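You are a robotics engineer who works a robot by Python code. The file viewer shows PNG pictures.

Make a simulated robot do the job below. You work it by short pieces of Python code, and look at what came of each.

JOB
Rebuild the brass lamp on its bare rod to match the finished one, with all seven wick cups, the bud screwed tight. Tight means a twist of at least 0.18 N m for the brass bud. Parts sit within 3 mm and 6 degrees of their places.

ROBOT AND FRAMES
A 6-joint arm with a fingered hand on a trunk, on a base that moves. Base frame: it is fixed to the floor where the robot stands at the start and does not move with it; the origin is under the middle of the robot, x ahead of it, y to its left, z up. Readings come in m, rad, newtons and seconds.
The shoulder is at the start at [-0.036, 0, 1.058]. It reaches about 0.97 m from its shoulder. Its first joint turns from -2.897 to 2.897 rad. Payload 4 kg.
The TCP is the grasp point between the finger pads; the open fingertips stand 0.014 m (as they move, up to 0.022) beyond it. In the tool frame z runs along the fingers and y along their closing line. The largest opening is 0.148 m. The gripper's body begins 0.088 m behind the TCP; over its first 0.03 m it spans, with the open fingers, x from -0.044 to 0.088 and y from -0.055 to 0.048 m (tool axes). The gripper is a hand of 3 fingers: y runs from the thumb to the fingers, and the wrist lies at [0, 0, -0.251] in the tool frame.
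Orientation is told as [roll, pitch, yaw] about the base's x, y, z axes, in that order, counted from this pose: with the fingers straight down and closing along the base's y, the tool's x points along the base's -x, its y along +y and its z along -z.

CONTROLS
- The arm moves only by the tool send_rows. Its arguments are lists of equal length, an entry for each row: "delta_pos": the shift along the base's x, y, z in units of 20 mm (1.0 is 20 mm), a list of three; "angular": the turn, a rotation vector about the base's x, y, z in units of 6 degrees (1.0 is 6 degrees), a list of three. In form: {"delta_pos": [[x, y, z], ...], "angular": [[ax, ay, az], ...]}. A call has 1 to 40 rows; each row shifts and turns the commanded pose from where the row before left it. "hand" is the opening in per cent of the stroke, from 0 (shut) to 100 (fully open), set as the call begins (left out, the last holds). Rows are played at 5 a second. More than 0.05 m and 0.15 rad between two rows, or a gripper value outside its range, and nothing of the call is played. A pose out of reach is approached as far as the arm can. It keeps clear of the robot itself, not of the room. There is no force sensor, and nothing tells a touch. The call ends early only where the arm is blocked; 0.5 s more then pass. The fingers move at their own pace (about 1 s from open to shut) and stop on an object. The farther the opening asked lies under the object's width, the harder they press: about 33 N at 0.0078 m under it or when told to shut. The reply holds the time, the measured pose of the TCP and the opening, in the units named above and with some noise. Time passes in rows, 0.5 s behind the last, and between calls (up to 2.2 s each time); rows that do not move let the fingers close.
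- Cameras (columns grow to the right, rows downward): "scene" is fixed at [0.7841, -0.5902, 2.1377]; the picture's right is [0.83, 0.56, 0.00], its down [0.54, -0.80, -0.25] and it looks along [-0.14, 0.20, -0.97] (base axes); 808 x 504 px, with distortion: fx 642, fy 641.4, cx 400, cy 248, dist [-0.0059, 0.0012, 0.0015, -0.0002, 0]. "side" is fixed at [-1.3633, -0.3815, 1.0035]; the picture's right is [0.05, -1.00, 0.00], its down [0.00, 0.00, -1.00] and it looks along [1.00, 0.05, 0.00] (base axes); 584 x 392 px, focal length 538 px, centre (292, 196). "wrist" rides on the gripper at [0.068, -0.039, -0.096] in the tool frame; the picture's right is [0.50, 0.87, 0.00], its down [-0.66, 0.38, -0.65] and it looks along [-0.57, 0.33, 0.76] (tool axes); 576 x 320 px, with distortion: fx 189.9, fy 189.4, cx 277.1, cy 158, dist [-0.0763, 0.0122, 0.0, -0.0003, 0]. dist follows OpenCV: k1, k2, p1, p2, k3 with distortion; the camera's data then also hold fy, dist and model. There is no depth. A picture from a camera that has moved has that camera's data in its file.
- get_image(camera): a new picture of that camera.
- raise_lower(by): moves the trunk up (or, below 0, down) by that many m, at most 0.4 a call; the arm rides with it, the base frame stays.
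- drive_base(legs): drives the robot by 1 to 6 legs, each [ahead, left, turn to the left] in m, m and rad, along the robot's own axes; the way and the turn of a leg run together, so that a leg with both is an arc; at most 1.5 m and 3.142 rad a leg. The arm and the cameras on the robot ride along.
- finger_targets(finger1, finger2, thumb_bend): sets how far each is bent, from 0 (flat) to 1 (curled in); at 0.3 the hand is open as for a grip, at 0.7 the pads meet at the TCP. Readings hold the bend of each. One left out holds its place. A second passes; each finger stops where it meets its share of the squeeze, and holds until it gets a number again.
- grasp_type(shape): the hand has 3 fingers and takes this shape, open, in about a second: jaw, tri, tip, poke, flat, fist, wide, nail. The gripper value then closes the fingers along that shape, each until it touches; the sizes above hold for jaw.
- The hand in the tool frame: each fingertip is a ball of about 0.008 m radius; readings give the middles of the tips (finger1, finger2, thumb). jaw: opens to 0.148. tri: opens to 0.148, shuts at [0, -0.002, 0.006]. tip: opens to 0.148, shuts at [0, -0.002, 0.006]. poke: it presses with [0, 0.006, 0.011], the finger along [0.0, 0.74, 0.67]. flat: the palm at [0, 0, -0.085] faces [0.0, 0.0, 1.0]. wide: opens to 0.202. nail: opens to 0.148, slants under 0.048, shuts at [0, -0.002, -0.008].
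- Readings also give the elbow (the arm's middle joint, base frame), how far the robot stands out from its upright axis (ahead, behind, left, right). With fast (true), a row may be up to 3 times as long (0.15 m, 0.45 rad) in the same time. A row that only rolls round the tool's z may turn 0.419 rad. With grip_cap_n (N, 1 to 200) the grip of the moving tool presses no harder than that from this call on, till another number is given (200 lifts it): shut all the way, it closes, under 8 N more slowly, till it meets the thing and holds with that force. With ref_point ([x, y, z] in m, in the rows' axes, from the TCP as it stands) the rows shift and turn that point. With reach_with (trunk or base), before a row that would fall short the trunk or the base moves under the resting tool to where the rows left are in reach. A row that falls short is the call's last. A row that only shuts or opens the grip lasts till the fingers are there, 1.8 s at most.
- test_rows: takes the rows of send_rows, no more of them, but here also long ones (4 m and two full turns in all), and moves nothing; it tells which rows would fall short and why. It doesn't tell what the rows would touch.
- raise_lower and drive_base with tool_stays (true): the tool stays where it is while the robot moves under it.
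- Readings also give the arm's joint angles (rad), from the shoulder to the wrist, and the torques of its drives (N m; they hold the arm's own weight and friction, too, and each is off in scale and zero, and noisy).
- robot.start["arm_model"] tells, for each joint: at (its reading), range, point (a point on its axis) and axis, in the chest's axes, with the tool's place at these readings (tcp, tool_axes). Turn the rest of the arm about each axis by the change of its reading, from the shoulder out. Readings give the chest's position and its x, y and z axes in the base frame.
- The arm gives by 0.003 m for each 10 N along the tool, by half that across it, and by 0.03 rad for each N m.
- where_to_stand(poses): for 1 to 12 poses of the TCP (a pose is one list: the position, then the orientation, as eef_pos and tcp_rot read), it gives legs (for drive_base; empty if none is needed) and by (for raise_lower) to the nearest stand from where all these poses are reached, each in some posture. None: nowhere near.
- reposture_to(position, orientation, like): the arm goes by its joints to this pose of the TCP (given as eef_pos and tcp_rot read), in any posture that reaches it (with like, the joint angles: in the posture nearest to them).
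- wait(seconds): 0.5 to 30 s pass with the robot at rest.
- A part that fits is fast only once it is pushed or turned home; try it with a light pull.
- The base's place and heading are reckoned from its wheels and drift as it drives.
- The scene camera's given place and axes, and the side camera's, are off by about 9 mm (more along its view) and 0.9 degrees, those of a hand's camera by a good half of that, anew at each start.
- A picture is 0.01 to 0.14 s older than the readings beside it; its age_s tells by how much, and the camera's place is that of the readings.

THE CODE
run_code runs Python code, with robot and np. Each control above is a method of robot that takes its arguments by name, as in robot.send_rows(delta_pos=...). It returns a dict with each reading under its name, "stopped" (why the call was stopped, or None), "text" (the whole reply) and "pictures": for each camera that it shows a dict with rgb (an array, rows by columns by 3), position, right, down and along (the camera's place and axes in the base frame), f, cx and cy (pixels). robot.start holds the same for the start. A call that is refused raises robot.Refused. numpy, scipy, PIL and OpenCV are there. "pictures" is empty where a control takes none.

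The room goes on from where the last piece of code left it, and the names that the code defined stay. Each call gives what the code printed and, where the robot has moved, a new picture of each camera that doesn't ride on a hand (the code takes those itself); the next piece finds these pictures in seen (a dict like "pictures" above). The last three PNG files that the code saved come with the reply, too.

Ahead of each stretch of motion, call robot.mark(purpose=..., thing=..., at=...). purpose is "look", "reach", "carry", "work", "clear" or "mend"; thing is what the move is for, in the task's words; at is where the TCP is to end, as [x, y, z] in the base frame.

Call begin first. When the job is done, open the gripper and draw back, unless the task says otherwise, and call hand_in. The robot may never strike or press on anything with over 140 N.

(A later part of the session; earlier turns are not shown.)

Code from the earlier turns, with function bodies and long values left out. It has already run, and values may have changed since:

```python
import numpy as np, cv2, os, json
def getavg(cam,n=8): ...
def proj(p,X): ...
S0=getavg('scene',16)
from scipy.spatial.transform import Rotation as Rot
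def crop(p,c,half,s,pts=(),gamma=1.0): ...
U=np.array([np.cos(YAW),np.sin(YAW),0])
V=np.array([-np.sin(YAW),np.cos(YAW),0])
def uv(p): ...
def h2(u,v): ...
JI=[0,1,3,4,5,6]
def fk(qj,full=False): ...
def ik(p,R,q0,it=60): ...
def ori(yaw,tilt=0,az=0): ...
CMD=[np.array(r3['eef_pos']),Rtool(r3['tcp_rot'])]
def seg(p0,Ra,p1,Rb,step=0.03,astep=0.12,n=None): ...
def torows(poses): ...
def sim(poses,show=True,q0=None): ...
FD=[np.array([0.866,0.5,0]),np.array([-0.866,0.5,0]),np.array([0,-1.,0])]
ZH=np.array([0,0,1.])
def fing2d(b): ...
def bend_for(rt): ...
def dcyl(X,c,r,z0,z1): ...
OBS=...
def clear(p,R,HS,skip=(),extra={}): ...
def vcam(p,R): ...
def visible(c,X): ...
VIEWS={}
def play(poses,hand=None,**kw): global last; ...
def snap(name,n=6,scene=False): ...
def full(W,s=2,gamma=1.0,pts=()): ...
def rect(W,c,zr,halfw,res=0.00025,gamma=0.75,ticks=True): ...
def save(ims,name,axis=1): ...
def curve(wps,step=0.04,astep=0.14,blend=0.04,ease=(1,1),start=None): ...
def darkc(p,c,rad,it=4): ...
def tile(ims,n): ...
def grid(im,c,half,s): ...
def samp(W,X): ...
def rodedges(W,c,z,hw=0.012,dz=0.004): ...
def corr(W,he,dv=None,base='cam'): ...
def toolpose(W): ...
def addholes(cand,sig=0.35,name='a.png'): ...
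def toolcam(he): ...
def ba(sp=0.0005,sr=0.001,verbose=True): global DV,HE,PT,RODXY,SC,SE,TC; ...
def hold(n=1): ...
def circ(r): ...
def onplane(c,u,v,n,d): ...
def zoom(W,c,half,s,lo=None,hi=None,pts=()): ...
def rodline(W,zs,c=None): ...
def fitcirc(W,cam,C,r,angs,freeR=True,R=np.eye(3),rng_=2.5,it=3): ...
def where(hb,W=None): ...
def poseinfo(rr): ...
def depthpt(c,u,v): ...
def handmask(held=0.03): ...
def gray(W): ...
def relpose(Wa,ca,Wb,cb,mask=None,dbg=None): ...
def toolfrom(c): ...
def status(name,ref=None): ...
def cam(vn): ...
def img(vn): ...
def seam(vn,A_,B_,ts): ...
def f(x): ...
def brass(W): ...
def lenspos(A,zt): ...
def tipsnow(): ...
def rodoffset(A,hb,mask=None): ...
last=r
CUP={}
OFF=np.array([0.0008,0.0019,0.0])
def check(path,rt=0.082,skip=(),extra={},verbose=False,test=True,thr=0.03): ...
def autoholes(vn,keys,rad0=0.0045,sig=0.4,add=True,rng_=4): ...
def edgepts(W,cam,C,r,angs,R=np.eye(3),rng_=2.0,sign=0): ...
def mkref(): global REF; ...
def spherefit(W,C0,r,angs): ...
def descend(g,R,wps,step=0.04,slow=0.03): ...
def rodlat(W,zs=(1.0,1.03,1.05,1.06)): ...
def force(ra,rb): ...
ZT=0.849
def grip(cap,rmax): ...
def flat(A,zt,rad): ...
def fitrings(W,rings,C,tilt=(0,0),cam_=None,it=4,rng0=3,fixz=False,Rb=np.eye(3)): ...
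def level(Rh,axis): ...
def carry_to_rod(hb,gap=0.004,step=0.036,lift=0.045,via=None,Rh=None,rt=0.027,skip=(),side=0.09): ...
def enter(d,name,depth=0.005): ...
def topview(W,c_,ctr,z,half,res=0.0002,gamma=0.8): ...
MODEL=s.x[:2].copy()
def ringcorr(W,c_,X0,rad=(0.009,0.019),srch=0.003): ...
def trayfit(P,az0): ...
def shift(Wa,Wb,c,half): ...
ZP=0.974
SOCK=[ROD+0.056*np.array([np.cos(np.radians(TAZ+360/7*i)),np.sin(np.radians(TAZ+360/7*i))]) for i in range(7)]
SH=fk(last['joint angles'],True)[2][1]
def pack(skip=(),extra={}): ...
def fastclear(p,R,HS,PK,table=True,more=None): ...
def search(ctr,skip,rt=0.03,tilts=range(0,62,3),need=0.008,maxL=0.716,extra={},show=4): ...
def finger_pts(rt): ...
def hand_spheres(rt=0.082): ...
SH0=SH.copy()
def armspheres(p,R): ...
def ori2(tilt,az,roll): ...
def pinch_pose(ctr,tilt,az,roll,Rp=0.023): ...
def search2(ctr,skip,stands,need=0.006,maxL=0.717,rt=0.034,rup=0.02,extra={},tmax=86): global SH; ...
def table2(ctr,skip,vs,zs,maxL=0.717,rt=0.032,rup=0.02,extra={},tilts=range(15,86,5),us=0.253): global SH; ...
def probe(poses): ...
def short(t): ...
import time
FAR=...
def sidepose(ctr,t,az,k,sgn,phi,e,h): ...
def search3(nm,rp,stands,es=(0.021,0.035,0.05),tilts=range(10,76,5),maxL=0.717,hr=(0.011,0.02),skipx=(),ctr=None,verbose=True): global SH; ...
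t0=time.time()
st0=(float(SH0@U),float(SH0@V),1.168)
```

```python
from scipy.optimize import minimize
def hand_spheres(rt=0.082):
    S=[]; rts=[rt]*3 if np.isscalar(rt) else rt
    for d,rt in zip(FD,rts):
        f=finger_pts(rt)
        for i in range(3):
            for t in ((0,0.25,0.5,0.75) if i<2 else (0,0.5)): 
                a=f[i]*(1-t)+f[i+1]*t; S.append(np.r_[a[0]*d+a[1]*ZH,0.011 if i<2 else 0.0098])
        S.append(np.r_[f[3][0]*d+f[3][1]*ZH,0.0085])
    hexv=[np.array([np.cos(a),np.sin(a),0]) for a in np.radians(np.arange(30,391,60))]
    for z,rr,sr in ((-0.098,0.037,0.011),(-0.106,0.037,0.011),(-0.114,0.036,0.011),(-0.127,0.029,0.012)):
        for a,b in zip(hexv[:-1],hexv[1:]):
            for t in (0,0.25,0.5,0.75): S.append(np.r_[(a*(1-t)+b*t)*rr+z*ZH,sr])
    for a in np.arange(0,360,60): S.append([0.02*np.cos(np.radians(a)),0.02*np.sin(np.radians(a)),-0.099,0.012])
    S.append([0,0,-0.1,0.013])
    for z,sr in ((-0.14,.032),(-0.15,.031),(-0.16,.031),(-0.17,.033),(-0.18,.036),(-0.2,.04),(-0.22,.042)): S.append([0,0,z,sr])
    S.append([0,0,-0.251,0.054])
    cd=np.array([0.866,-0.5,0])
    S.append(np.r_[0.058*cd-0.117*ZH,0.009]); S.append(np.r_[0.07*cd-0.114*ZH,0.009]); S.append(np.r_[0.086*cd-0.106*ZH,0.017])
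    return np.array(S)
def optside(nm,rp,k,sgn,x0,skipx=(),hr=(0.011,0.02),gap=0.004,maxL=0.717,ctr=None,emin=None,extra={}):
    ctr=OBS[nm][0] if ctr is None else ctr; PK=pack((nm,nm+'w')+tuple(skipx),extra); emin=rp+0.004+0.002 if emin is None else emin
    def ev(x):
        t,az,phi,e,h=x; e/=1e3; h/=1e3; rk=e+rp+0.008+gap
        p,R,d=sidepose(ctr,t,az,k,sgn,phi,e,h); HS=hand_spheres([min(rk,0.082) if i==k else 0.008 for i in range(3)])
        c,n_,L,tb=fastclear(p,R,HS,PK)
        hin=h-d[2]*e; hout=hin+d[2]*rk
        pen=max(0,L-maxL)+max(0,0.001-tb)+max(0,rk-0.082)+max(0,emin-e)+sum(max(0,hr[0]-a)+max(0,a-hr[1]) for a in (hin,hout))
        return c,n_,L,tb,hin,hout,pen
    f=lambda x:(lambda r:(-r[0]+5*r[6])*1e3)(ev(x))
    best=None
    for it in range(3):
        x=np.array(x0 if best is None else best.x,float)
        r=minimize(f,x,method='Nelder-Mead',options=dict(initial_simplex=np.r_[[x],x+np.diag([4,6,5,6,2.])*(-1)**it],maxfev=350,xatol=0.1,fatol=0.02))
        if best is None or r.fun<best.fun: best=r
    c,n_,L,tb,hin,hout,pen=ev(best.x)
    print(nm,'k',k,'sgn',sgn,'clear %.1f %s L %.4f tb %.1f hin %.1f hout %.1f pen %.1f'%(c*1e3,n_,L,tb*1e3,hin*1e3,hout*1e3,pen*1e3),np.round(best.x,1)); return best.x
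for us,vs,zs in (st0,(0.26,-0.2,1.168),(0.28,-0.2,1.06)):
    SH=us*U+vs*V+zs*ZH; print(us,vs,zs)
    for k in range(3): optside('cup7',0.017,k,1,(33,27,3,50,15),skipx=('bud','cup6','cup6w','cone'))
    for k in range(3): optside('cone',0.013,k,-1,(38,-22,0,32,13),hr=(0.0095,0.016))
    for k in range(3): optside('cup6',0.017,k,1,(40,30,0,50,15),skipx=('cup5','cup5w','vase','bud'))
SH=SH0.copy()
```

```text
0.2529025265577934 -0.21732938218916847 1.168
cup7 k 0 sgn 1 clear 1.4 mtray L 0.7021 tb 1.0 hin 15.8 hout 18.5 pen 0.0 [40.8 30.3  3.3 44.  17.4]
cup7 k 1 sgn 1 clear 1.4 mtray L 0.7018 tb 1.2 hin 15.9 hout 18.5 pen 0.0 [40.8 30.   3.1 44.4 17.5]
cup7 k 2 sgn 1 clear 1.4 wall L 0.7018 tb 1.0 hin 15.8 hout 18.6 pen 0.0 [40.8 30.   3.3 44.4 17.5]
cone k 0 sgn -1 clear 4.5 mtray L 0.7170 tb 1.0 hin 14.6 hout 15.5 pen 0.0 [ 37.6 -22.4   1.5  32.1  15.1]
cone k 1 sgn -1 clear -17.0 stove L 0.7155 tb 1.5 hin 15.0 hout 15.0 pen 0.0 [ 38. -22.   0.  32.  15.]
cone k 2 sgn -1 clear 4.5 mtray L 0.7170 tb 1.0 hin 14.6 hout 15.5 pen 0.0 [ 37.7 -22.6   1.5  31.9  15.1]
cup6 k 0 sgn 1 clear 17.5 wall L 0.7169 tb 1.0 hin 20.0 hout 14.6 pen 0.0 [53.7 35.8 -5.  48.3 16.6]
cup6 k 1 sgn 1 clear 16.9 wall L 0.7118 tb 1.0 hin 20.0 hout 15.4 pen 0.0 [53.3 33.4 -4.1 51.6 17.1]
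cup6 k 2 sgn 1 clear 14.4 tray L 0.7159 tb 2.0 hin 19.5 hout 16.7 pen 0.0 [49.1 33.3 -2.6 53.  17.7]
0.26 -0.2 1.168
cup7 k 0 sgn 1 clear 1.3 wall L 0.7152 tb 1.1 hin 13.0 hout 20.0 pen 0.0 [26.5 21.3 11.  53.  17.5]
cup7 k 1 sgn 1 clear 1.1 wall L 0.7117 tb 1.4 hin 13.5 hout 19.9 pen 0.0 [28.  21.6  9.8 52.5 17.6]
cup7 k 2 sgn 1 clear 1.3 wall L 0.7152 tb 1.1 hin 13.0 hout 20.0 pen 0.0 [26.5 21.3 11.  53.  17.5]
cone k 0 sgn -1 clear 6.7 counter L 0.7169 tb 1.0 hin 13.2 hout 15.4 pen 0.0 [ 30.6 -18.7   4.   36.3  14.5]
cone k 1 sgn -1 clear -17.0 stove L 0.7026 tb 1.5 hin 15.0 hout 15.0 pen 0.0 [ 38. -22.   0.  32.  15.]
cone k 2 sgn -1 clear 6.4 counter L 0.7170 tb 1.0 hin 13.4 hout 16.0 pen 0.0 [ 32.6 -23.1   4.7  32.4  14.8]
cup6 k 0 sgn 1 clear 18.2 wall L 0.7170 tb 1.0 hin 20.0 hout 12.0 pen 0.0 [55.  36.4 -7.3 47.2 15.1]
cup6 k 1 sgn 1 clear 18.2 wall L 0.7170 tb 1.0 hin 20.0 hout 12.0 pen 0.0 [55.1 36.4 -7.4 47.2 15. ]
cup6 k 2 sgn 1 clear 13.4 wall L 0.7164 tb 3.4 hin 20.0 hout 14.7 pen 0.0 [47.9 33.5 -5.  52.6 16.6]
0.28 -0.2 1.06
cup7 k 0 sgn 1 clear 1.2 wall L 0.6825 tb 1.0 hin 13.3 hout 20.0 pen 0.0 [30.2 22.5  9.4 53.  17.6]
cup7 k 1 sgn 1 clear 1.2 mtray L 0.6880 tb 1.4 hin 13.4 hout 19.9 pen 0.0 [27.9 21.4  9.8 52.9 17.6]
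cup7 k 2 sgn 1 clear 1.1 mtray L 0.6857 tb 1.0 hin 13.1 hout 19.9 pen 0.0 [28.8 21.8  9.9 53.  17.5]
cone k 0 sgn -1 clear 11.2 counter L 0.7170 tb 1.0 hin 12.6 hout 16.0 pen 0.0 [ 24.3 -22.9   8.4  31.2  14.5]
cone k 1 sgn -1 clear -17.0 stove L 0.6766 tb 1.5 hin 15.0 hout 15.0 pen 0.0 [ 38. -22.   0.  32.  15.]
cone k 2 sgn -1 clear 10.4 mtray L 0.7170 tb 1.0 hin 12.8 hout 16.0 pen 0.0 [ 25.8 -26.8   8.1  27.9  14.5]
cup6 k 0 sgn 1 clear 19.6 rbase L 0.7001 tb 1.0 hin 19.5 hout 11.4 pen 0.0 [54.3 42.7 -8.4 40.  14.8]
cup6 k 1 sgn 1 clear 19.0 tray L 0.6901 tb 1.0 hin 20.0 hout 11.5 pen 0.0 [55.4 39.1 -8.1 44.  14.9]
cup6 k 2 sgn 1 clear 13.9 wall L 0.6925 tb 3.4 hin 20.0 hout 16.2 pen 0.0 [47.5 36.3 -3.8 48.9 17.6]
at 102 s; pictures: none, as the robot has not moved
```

```python
def overlay(W,c_,ctr,half,s,lines,gamma=0.7):
    im=crop(W,ctr,half,s,gamma=gamma); hx,hy=(half,half) if np.isscalar(half) else half
    u0,v0=int(round(ctr[0]))-hx,int(round(ctr[1]))-hy
    for X,col in lines:
        X=np.array(X); front=(X-c_['position'])@np.array(c_['along'])>0.02
        if not front.any(): continue
        px=proj(c_,X[front])
        for a in px:
            if np.all(np.abs(a)<3000): cv2.circle(im,(int(round((a[0]-u0)*s+(s-1)/2)),int(round((a[1]-v0)*s+(s-1)/2))),1,col,-1)
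    return im
def L3(a,b,n=40): 
    a=a[0]*U+a[1]*V+a[2]*ZH; b=b[0]*U+b[1]*V+b[2]*ZH; return [a+(b-a)*t for t in np.linspace(0,1,n)]
def C3(c,r,z,n=60): return [np.r_[c[0]+r*np.cos(a),c[1]+r*np.sin(a),z] for a in np.linspace(0,2*np.pi,n,endpoint=False)]
red,grn,blu=(255,0,0),(0,255,0),(0,160,255)
lines=[(L3((1.11,-0.5,0.9),(1.11,0.3,0.9),60),red),(L3((0.55,0.065,0.9),(1.11,0.065,0.9)),grn),(L3((0.6,0.05,ZT),(1.085,0.05,ZT)),blu),(L3((1.085,-0.497,ZT),(1.085,0.05,ZT)),blu),(C3(MODEL,0.078,0.974),grn),(C3(CUP['cup7'],0.017,0.87,16),red),(C3(OBS['cone'][0],0.015,0.85,16),red),(L3((0.6,0.10,0.97),(1.0,0.10,0.97)),red)]
Snow=getavg('scene',10)
save(overlay(Snow,SC,(630,290),(110,100),6,lines),'a.png')
print([ (k,np.round(VIEWS[k]['along'],2)) for k in ('v0','v1','v2','v3','v7','v38','v44','v50')])
save([overlay(VIEWS[k],cam(k),(288,160),(288,160),2,lines) for k in ('v1','v2')],'b.png',0)
```

```text
[('v0', array([-0.23,  0.61, -0.76])), ('v1', array([ 0.43,  0.89, -0.14])), ('v2', array([0.98, 0.18, 0.12])), ('v3', array([ 0.77,  0.41, -0.48])), ('v7', array([ 0.57,  0.33, -0.76])), ('v38', array([ 0.33, -0.56, -0.76])), ('v44', array([ 0.53, -0.38, -0.76])), ('v50', array([ 0.32, -0.57, -0.76]))]
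at 102 s; pictures: a.png, b.png
```

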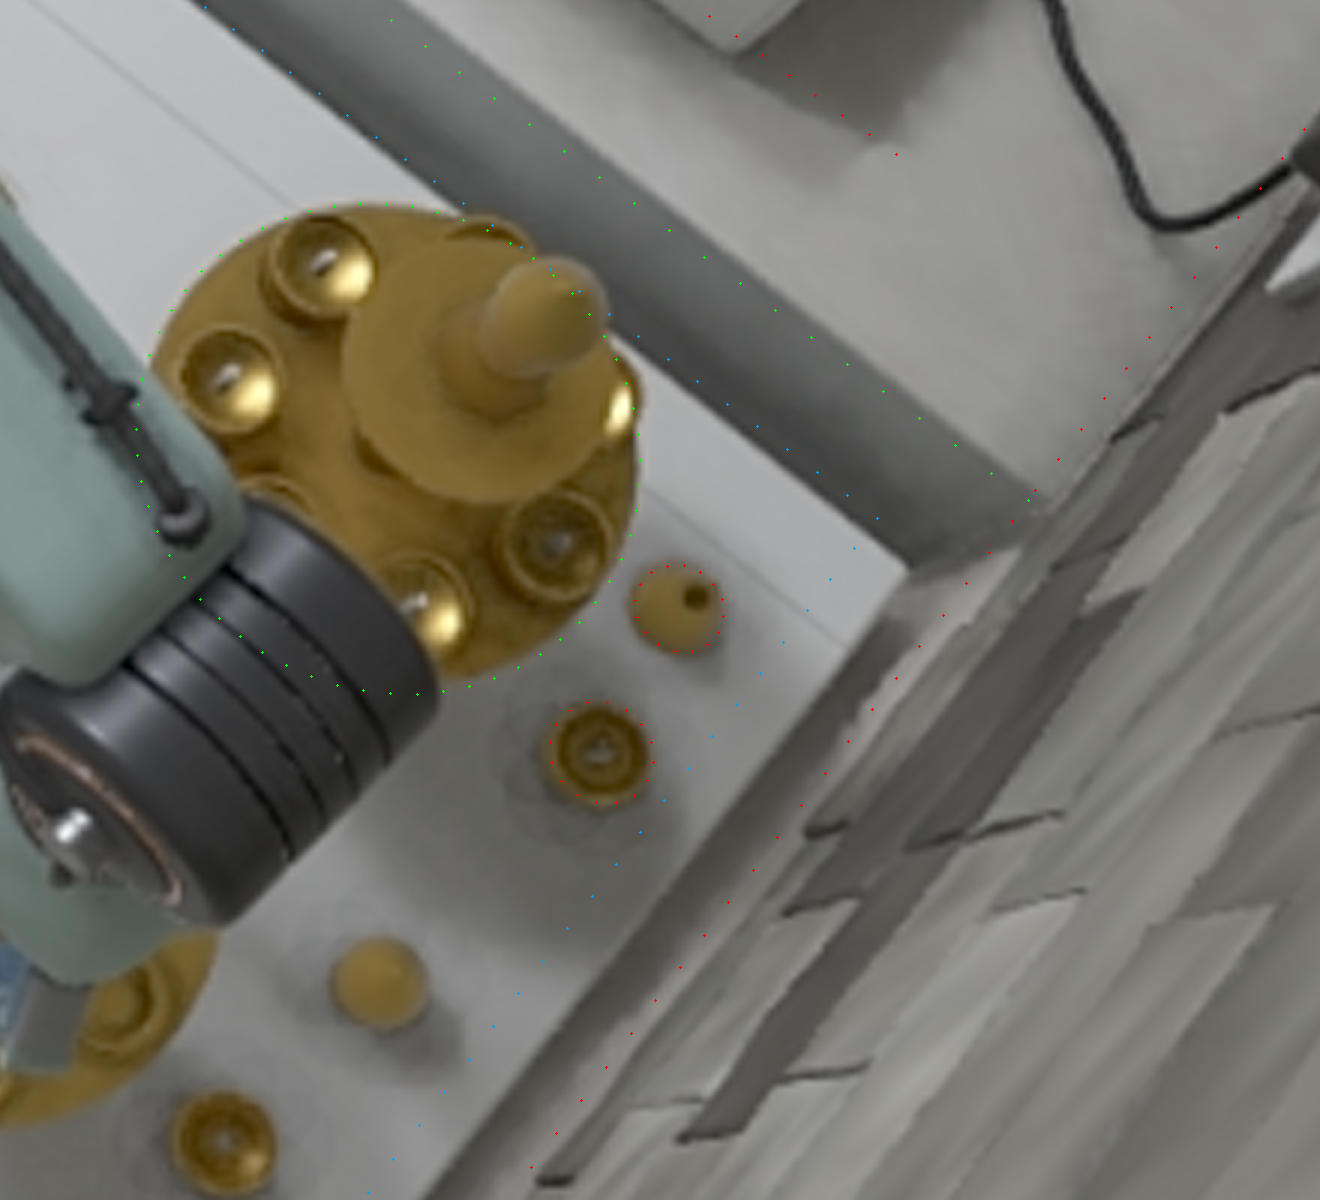

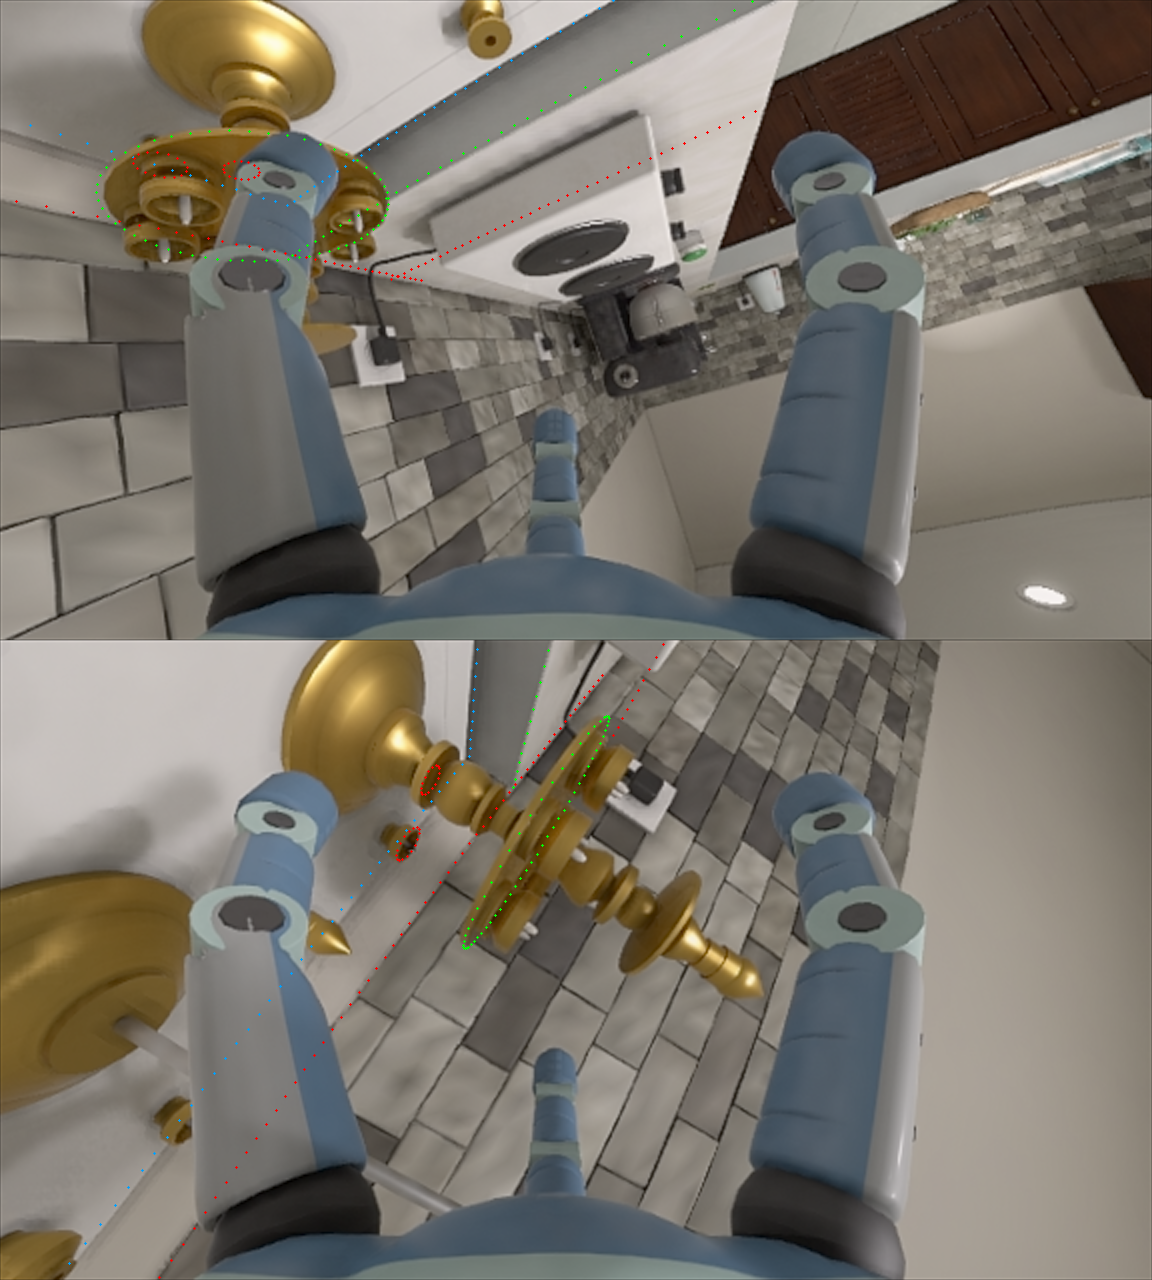

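```python
def fastclear(p,R,HS,PK,table=True,more=None,alld=False):
    AS,L=armspheres(p,R); X=np.r_[p+HS[:,:3]@R.T,AS[:,:3]]; rad=np.r_[HS[:,3],AS[:,3]]
    if more is not None: X=np.r_[X,p+more[:,:3]@R.T]; rad=np.r_[rad,more[:,3]]
    names,O=PK; a=np.hypot(X[:,0,None]-O[:,0],X[:,1,None]-O[:,1])-O[:,2]; b=np.maximum(O[:,3]-X[:,2,None],X[:,2,None]-O[:,4])
    D=(np.hypot(np.maximum(a,0),np.maximum(b,0))+np.minimum(np.maximum(a,b),0)-rad[:,None]).min(0)
    uu=X@U; vv=X@V
    D=np.r_[D,(1.116-uu-rad).min(),(np.hypot(np.maximum(0.066-vv,0),np.maximum(X[:,2]-0.903,0))-rad).min(),(np.hypot(np.maximum(0.095-vv,0),np.maximum(X[:,2]-0.975,0))-rad).min()]
    nm=names+['wall','counter','stove']; i=np.argmin(D); tb=(X[:,2]-ZT-rad).min()
    if alld: return dict(zip(nm+['table'],np.r_[D,tb])),L
    return D[i],nm[i],L,tb
print(np.round(SOCK,4),OFF)
SK=[np.array(s)[:2] for s in SOCK]
def cupobs(k): return {'s%d'%k:(SK[k],0.0172,ZP,ZP+0.0215),'s%dw'%k:(SK[k],0.003,ZP,ZP+0.031)}
HS30=hand_spheres(0.030); HS37=hand_spheres(0.037)
placed=[]
for cn,k in (('cup2',1),('cup1',2),('cup3',3),('cup4',4)):
    ex={}
    for j in placed: ex.update(cupobs(j))
    PKp=pack((cn,cn+'w')); PKs=pack((cn,cn+'w','tray'),ex); out=[]
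    for psi in range(-200,66,5):
        c1,n1,L1,_=fastclear(np.r_[CUP[cn][:2],0.871],ori(psi),HS37,PKp)
        c2,n2,L2,_=fastclear(np.r_[SK[k],ZP+0.022],ori(psi),HS30,PKs)
        if c2>0.004 and c1>0.004: out.append('%d:%.0f(%s)/%.1f(%s)'%(psi,c1*1e3,n1,c2*1e3,n2))
    print(cn,k,round(L2,3),' '.join(out)); placed.append(k)
```

```text
[[ 0.9313 -0.3824]
 [ 0.9188 -0.3355]
 [ 0.8742 -0.316 ]
 [ 0.8313 -0.3387]
 [ 0.8222 -0.3865]
 [ 0.8539 -0.4233]
 [ 0.9025 -0.4215]] [0.0008 0.0019 0.    ]
cup2 1 0.703 -200:6(mtray)/8.7(rod) -145:9(bead)/5.8(hub) -140:9(bead)/8.6(hub) -135:9(bead)/8.9(rod) -130:11(bead)/7.9(rod) -125:13(bead)/7.4(rod) -120:15(bead)/5.5(rod) -115:19(bead)/4.2(rod) -105:26(bead)/4.0(rod) -100:27(tray)/5.1(rod) -95:26(tray)/6.8(rod) -90:25(tray)/7.7(rod) -85:23(tray)/8.7(rod) -80:22(tray)/8.7(rod) -75:22(tray)/6.6(hub) -25:9(bead)/5.8(hub) -20:9(bead)/8.6(hub) -15:9(bead)/8.9(rod) -10:11(bead)/7.6(rod) 30:25(tray)/6.2(rod) 35:23(tray)/8.7(rod) 40:22(tray)/8.7(rod) 45:22(tray)/6.6(hub)
cup1 2 0.656 -95:40(collar)/5.1(hub) 25:40(collar)/5.1(hub)
cup3 3 0.617 -45:16(tray)/4.3(hub)
cup4 4 0.617 -110:35(cup3)/4.2(s3) 10:35(cup3)/4.2(s3)
at 102 s; pictures: none, as the robot has not moved
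```

```python
def chk(path,rt,skip=(),extra={},more=None,thr=0.02,test=True,verbose=False):
    HS=hand_spheres(rt); PK=pack(skip,extra); qs=np.array(sim(path,False)); worst={}; prev=CMD; Lm=0; O3=np.array(OFF)
    for i,((p,R),qj) in enumerate(zip(path,qs)):
        for pm,Rm in seg(prev[0],prev[1],p,R,n=4):
            c,L=fastclear(pm+O3,Rm,HS,PK,more=more,alld=True); Lm=max(Lm,L)
            for k,v in c.items():
                if k not in skip and v<worst.get(k,(9,))[0]: worst[k]=(v,i)
        prev=(p,R)
        if verbose: k=min(c,key=c.get); print(i,np.round(p,3),np.round(qj[JI],2),k,round(c[k],4))
    dq=np.abs(np.diff(np.r_[[last['joint angles']],qs],axis=0)).max()
    print('rows',len(path),'clear',{k:(round(float(v[0])*1e3,1),v[1]) for k,v in worst.items() if v[0]<thr},'L',round(Lm,4),'j7',np.round([qs[:,6].min(),qs[:,6].max()],2),'j6min',round(np.abs(qs[:,5]).min(),2),'dq',round(dq,2))
    ok=True
    if test:
        dp,an=torows(path); t=robot.test_rows(delta_pos=dp,angular=an)['text'].split('\n')[0]; print(t[:200]); ok=t.startswith('every')
    return ok,min(v[0] for v in worst.values())
def cupsph(c,ax=ZH):
    "spheres (tool frame) of a held cup whose band middle is c; ax points from rim to foot"
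    ax=np.array(ax,float); a=np.cross(ax,[0.3,0.9,0.1]); a/=np.linalg.norm(a); b=np.cross(ax,a); S=[]
    for t in np.radians(np.arange(0,360,45)):
        d=a*np.cos(t)+b*np.sin(t); S.append(np.r_[c+d*0.0125,0.0048]); S.append(np.r_[c+d*0.008+ax*0.0135,0.003])
    return np.array(S)
for cn in ('cup1','cup2','cup3','cup4','cup5','cup6','cup7'):
    print(cn,np.round((ringcorr(Snow,SC,CUP[cn])-CUP[cn])*1e3,1),np.round((ringcorr(S0,SC,CUP[cn])-CUP[cn])*1e3,1))
OFF=np.array(OFF); Rh=ori(-85)
g=np.r_[CUP['cup2'][:2],0.871]-OFF
p0=CMD[0]
path=descend(g,Rh,[(p0+[-0.07,0,0.012],CMD[1]),(np.r_[g[:2]+[0.005,-0.02],1.01],Rh)])
chk(path,0.0355,skip=('cup2w',))
```

```text
cup1 [0.1 0.  0. ] [ 0.2 -0.1  0. ]
cup2 [ 2.1 -2.6  0. ] [ 2.4 -2.2  0. ]
cup3 [0.3 0.5 0. ] [0.1 0.5 0. ]
cup4 [0.  0.9 0. ] [0.  0.2 0. ]
cup5 [ 3.4 -2.3  0. ] [3. 0. 0.]
cup6 [2.1 3.4 0. ] [3.1 1.9 0. ]
cup7 [-0.2 -0.1  0. ] [-0.2 -0.2  0. ]
rows 12 clear {'rod': (11.3, 0), 'cup2': (9.8, 11), 'tray': (2.9, 6), 'table': (8.0, 11)} L 0.6694 j7 [-0.27 -0.24] j6min 0.61 dq 0.19
every row is in reach
at 102 s; pictures: scene, side
```

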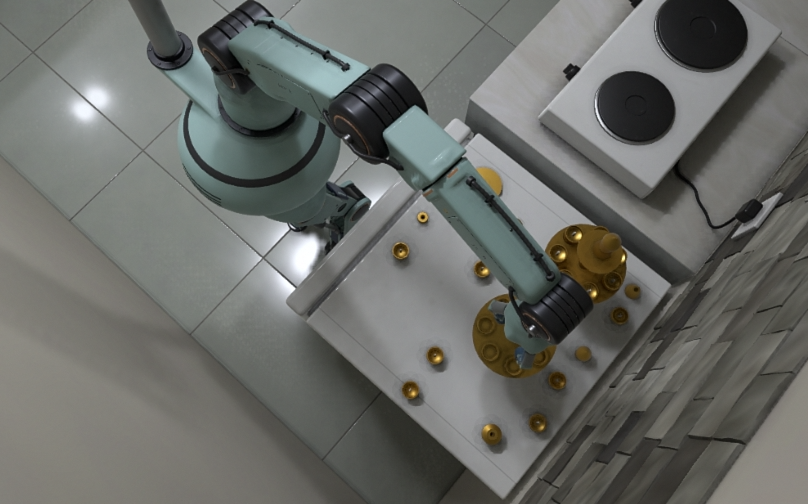

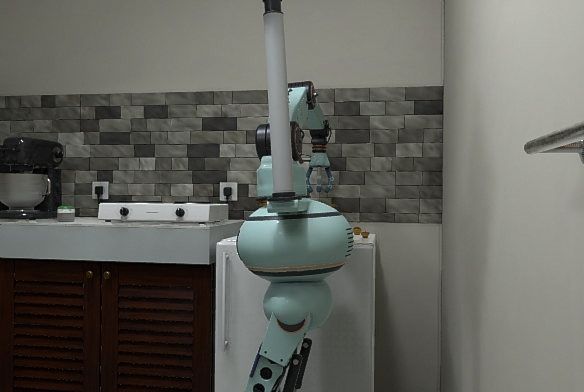

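```python
path=descend(g,Rh,[(p0+[-0.075,0,0.012],CMD[1]),(np.r_[g[:2]+[-0.004,0.0],1.015],Rh)])
ok,w=chk(path,0.0355,skip=('cup2w',))
if ok and w>0.007:
    robot.mark(purpose='reach',thing='wick cup',at=list(map(float,g)))
    r=play(path); A=status('v51')
    save(full(A,2,pts=proj(cam('v51'),np.array(C3(CUP['cup2'],0.017,0.870,16)))),'a.png')
```

```text
rows 12 clear {'rod': (11.3, 0), 'cup2': (9.8, 11), 'tray': (5.1, 7), 'table': (8.0, 11)} L 0.6691 j7 [-0.27 -0.23] j6min 0.61 dq 0.21
every row is in reach
at 102 s; pictures: scene, side
```

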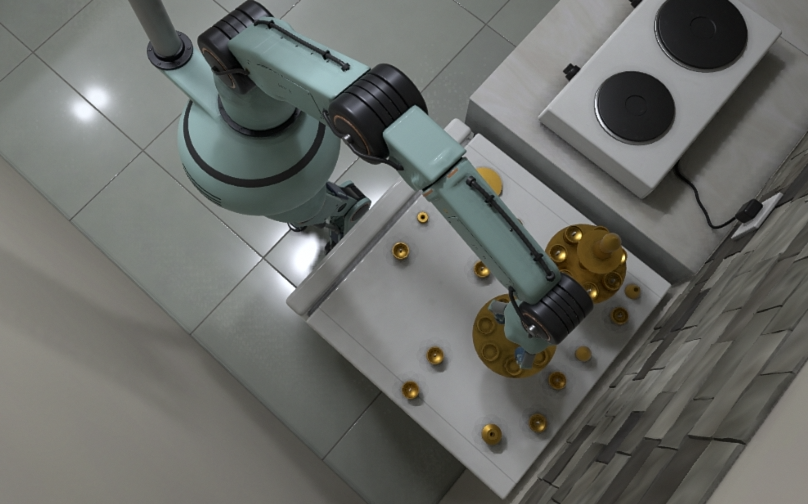

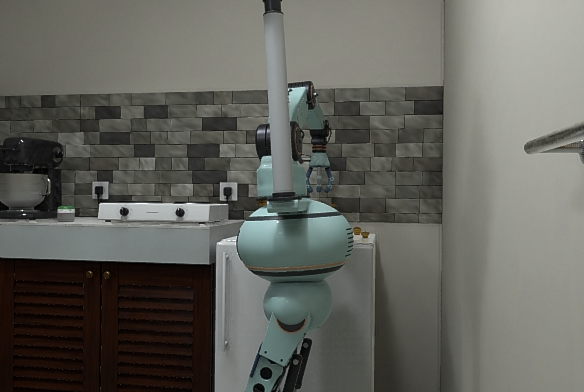

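```python
Rh=ori(-95)
path=descend(g,Rh,[(p0+[-0.075,0,0.012],CMD[1]),(np.r_[g[:2]+[-0.012,0.008],1.015],Rh)])
ok,w=chk(path,0.0355,skip=('cup2w',))
if ok and w>0.007:
    robot.mark(purpose='reach',thing='wick cup',at=list(map(float,g)))
    r=play(path); A=status('v51')
    save(full(A,2,pts=proj(cam('v51'),np.array(C3(CUP['cup2'],0.017,0.870,16)))),'a.png')
```

```text
rows 12 clear {'rod': (11.3, 0), 'cup2': (9.8, 11), 'tray': (11.2, 7), 'table': (8.0, 11)} L 0.6689 j7 [-0.26 -0.05] j6min 0.61 dq 0.21
every row is in reach
t 104.4 pos [0.7648, -0.2767, 0.8699] err mm [ 2.1  1.8 -1.1] rad [-0.001 -0.001  0.   ] w 0.0555 stopped None {"joints allow a turn about the tool's z of": [2.967, -2.967]}
fk-cmd [1.7 0.3 0.2] tq [1.51, -23.48, 0.14, -4.67, 0.1, -0.18, 0.16] circ (array([ 0.0001, -0.0002]), np.float64(0.03568082180298437), array([0.0059, 0.0059, 0.006 ]))
at 104 s; pictures: scene, side, a.png
```

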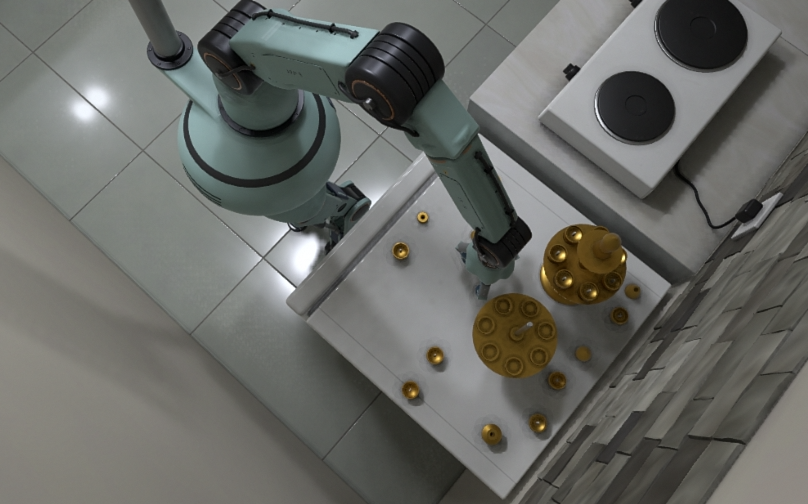

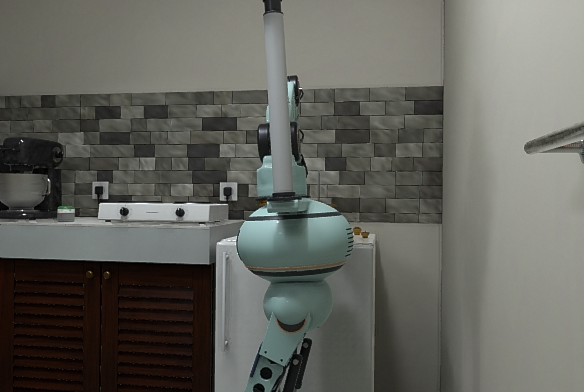

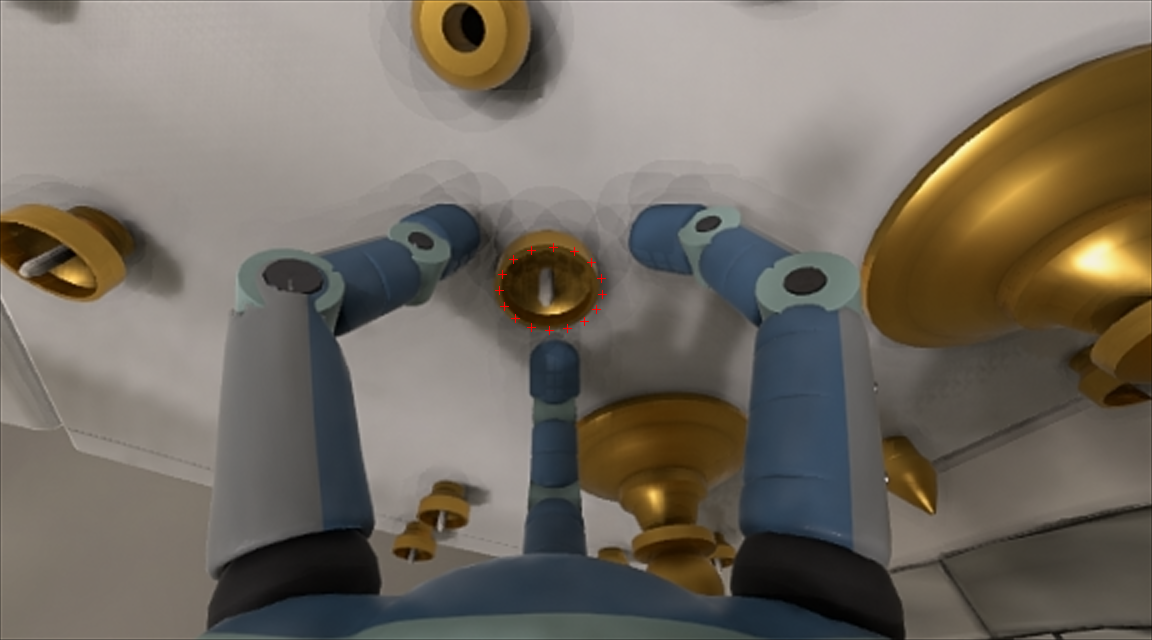

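```python
robot.mark(purpose='reach',thing='wick cup',at=list(map(float,g)))
okg=grip(10,0.0265); B=status('v52')
cz=proj(TC,np.array([[0,0,0.004]]))[0]
save([zoom(A,cz,45,8),zoom(B,cz,45,8)],'a.png')
```

```text
t 105.8 pos [0.7648, -0.2766, 0.87] err mm [ 2.1  1.9 -1. ] rad [-0.001 -0.001  0.   ] w 0.0289 stopped None {"joints allow a turn about the tool's z of": [2.967, -2.967]}
grip [0.0003 0.0003] 0.0227 [0.0058 0.006  0.0059]
fk-cmd [1.8 0.4 0.2] tq [2.01, -22.64, 0.34, -5.13, 0.09, -0.16, 0.17] circ (array([0.0003, 0.0003]), np.float64(0.022748744200720972), array([0.0058, 0.006 , 0.0059]))
at 106 s; pictures: scene, side, a.png
```

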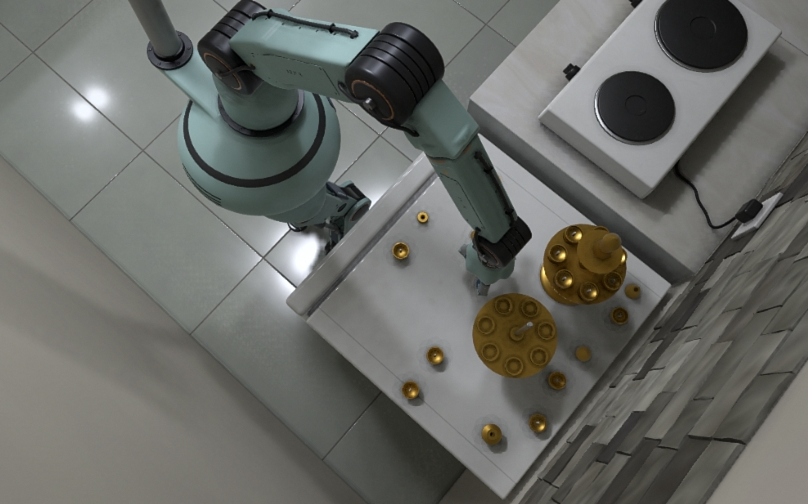

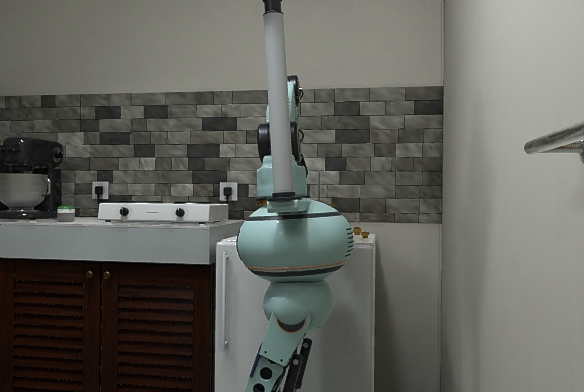

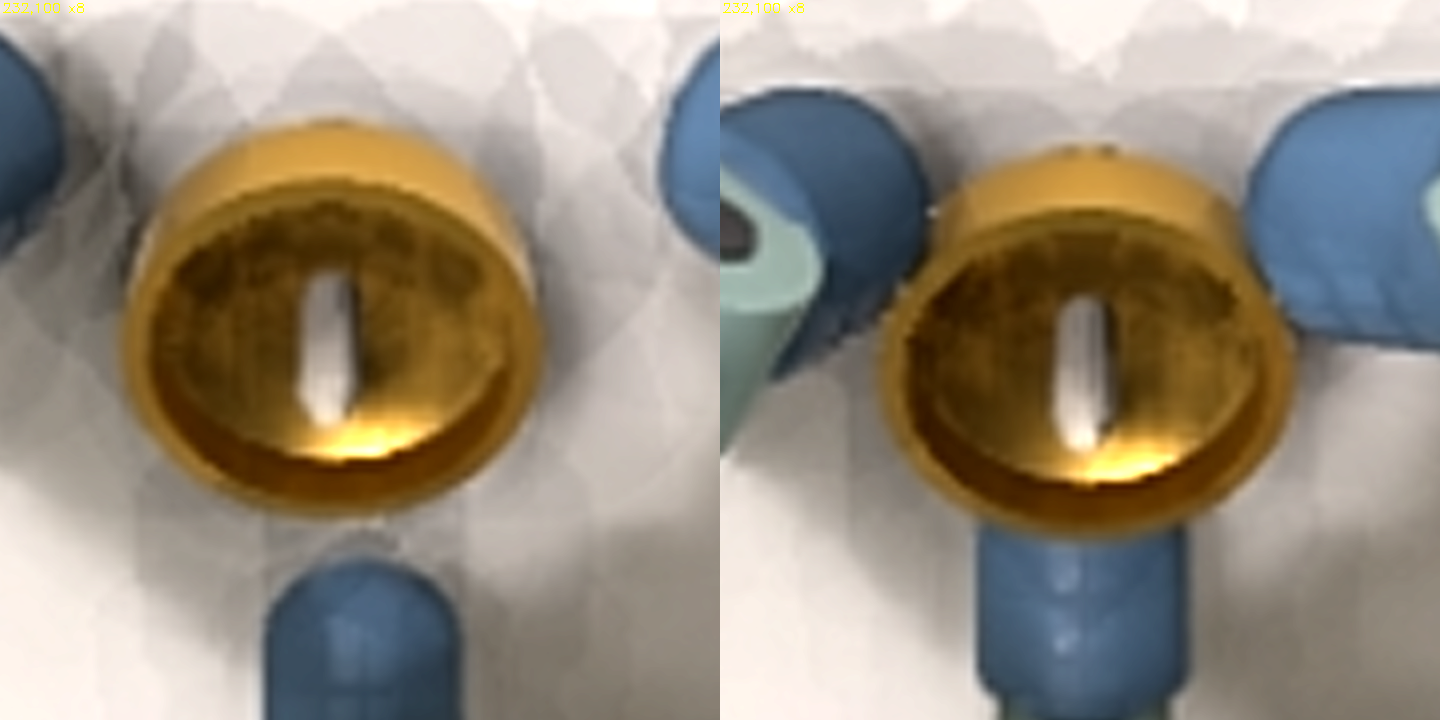

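```python
def cupfit(W,C0=(0,0,0.001),Rb=np.eye(3),show=True,an_far=None,an_near=None):
    far=np.arange(60,241,6) if an_far is None else an_far; near=np.arange(-60,1,6) if an_near is None else an_near
    rings=[(0,0.017,far,True),(0.009,0.017,near,True)]
    return fitrings(W,rings,np.array(C0,float),Rb=Rb)
C,Rc,E=cupfit(B); Ca,Rca,Ea=cupfit(A,(-0.002,-0.002,0.001))
save([zoom(A,cz,45,8,pts=Ea),zoom(B,cz,45,8,pts=E)],'a.png')
```

```text
top [-1.77  0.85  4.53] axis [0.01  0.163 0.987] res 0.132 sd [ 0.16  0.19  0.39 13.99 17.44]
top [-4.98 -0.84  4.4 ] axis [ 0.22  -0.114  0.969] res 0.189 sd [0.18 0.11 0.29 7.11 7.41]
at 106 s; pictures: a.png
```

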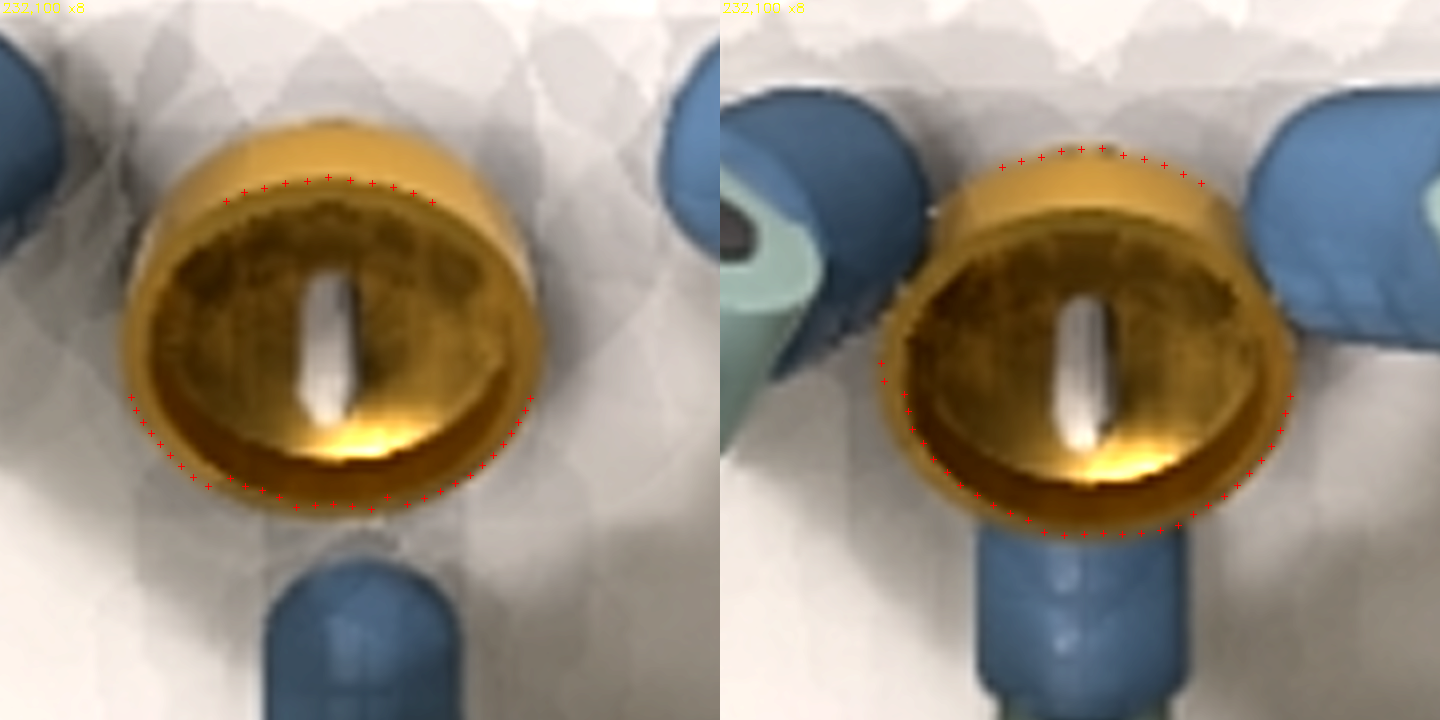

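```python
def ringpts(C,R,h,r,angs): 
    a=np.radians(np.array(angs,float)); return np.array(C)+R[:,2]*h+r*(np.c_[np.cos(a),np.sin(a),0*a]@R.T)
I3=np.eye(3); c0=np.array([0.0003,0.0003,0.0007])
pts=np.r_[ringpts(c0,I3,0,0.017,range(0,360,15)),ringpts(c0,I3,0,0.015,range(0,360,15)),ringpts(c0,I3,0.009,0.017,range(-75,16,15)),[c0-[0,0,0.009]],[c0+[0,0,0.010]]]
im1=zoom(B,cz,40,10,pts=proj(TC,pts))
def cupfit(W,C0=(0.0003,0.0003,0.0007),Rb=I3,rng0=1.5,fixz=False):
    rings=[(0,0.017,np.arange(66,235,6),True),(0,0.017,np.arange(-66,7,6),False),(0.009,0.017,np.arange(-60,1,6),True)]
    return fitrings(W,rings,np.array(C0,float),Rb=Rb,rng0=rng0,fixz=fixz)
C,Rc,E=cupfit(B)
save([im1,zoom(B,cz,40,10,pts=E)],'a.png')
```

```text
top [-1.85  1.45  4.49] axis [0.018 0.091 0.996] res 0.175 sd [0.15 0.12 0.26 7.48 5.96]
at 106 s; pictures: a.png
```

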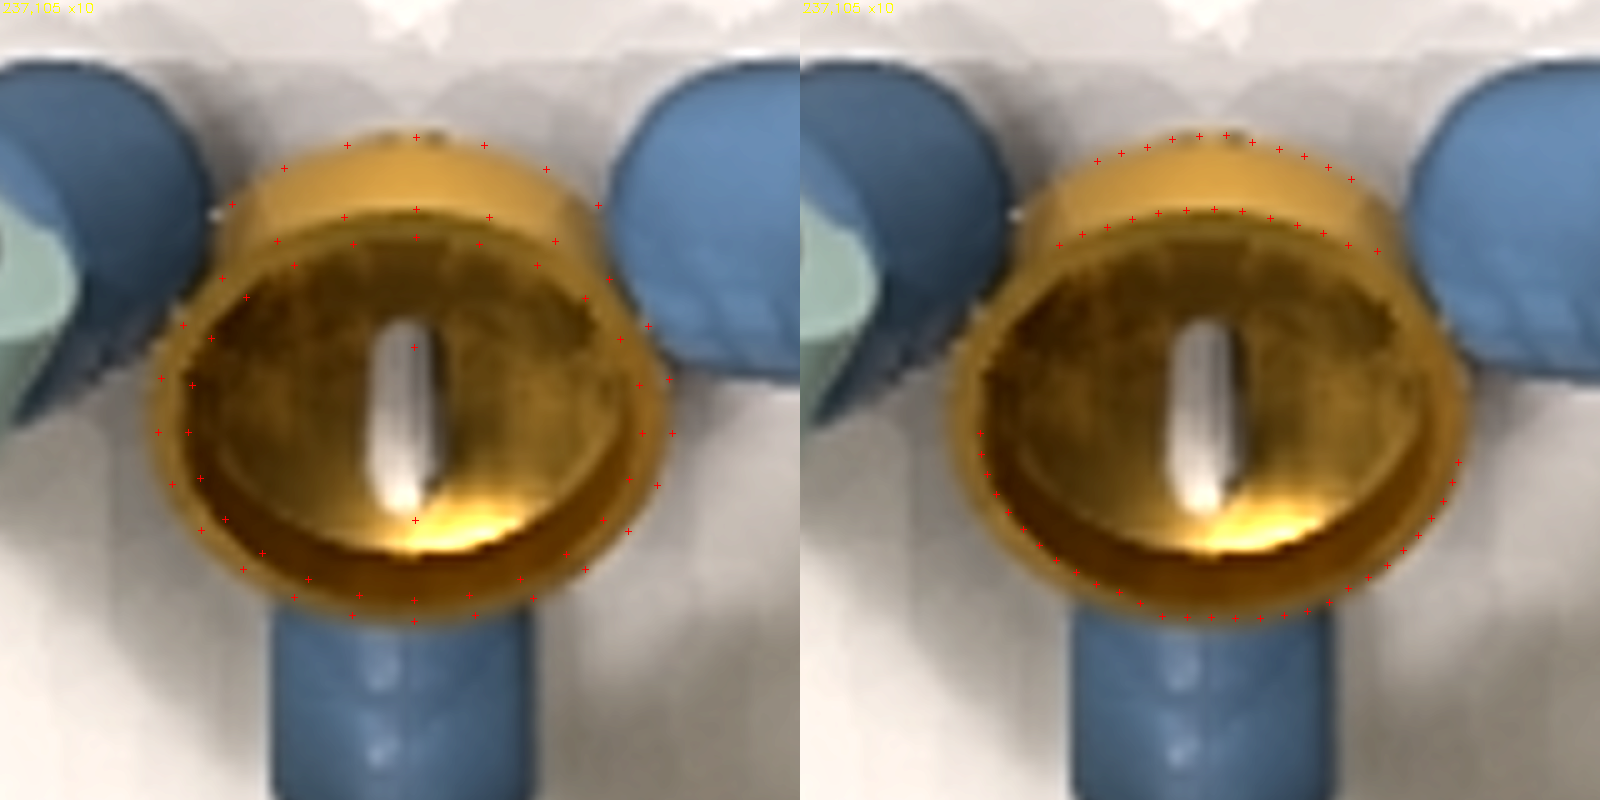

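```python
def brassn(W):
    a=W['avg'].astype(np.float32); g=(a[...,0]-a[...,2])/(a.sum(2)+30); g=np.clip(g,0.03,0.28)*800
    return {'avg':np.dstack([g,g,g])}
_brass=brass
def cupfit(W,C0=(0.0003,0.0003,0.0007),Rb=I3,rng0=2.0,fixz=False,an=None):
    global brass
    an=an or (np.arange(66,235,6),np.arange(-66,7,6),np.arange(-60,1,6))
    brass=brassn
    try: return fitrings(W,[(0,0.0172,an[0],True),(0,0.0172,an[1],False),(0.009,0.0172,an[2],True)],np.array(C0,float),Rb=Rb,rng0=rng0,fixz=fixz)
    finally: brass=_brass
C,Rc,E=cupfit(B)
for k in ('cup2','cup2w'): OBS.pop(k,None)
HB=np.array([0,0,0.022]); CS=cupsph(np.array([0,0,0.0055]))
def carry_cup(k,psi,via,hover=0.010,rt=0.0228,lift=0.03):
    Rh=ori(psi); g=CMD[0].copy(); tgt=np.r_[SK[k],ZP+0.022+hover]-OFF
    path=[(g+[0,0,0.007],CMD[1])]
    path+=curve([(g+[0,0,lift],CMD[1])]+via+[(tgt+[0,0,0.016],Rh)],step=0.036,blend=[0.02]+[0.035]*len(via),start=path[0])
    path+=[(tgt+[0,0,0.006],Rh),(tgt,Rh)]
    ok,w=chk(path,rt,more=CS,skip=('table',)); return path,ok and w>0.004,tgt
Rh=ori(-84)
path,ok,tgt=carry_cup(1,-84,[(np.array([0.765,-0.275,1.02]),ori(-92)),(np.array([0.86,-0.29,1.03]),ori(-86)),(np.array([0.915,-0.315,1.028]),Rh)])
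if ok:
    robot.mark(purpose='carry',thing='wick cup',at=list(map(float,tgt-[0,0,0.01])))
    r=play(path); A=status('v53'); C,Rc,E=cupfit(A)
    ring=np.array(C3(SK[1],0.0158,0.979,24)+C3(SK[0],0.0158,0.979,24)+C3(SK[2],0.0158,0.979,24)+C3(SK[6],0.0158,0.979,24))
    save([full(A,2,pts=proj(cam('v53'),ring)),zoom(A,cz,40,8,pts=proj(cam('v53'),ring))],'a.png')
```

```text
top [-0.39  0.06  1.18] axis [0.017 0.003 1.   ] res 0.1 sd [0.13 0.08 0.2  5.25 4.58]
rows 13 clear {'mdisc': (15.3, 8), 'rod': (8.9, 10), 'tray': (5.0, 12), 'hub': (17.5, 12)} L 0.7061 j7 [-0.26 -0.07] j6min 0.62 dq 0.25
every row is in reach
t 108.8 pos [0.9186, -0.3374, 1.006] err mm [ 0.6 -0.   0. ] rad [-0.004 -0.001  0.001] w 0.0301 stopped None {"joints allow a turn about the tool's z of": [3.142, -2.618]}
fk-cmd [ 0.2  0.  -0.5] tq [2.15, -28.45, 0.6, -7.21, 0.11, -0.13, 0.22] circ (array([ 0.0013, -0.0002]), np.float64(0.022236874084481703), array([0.0058, 0.0053, 0.0059]))
top [-2.89  2.44  5.35] axis [-0.046  0.046  0.998] res 0.142 sd [ 0.24  0.2   0.43 10.22  6.96]
at 109 s; pictures: scene, side, a.png
```

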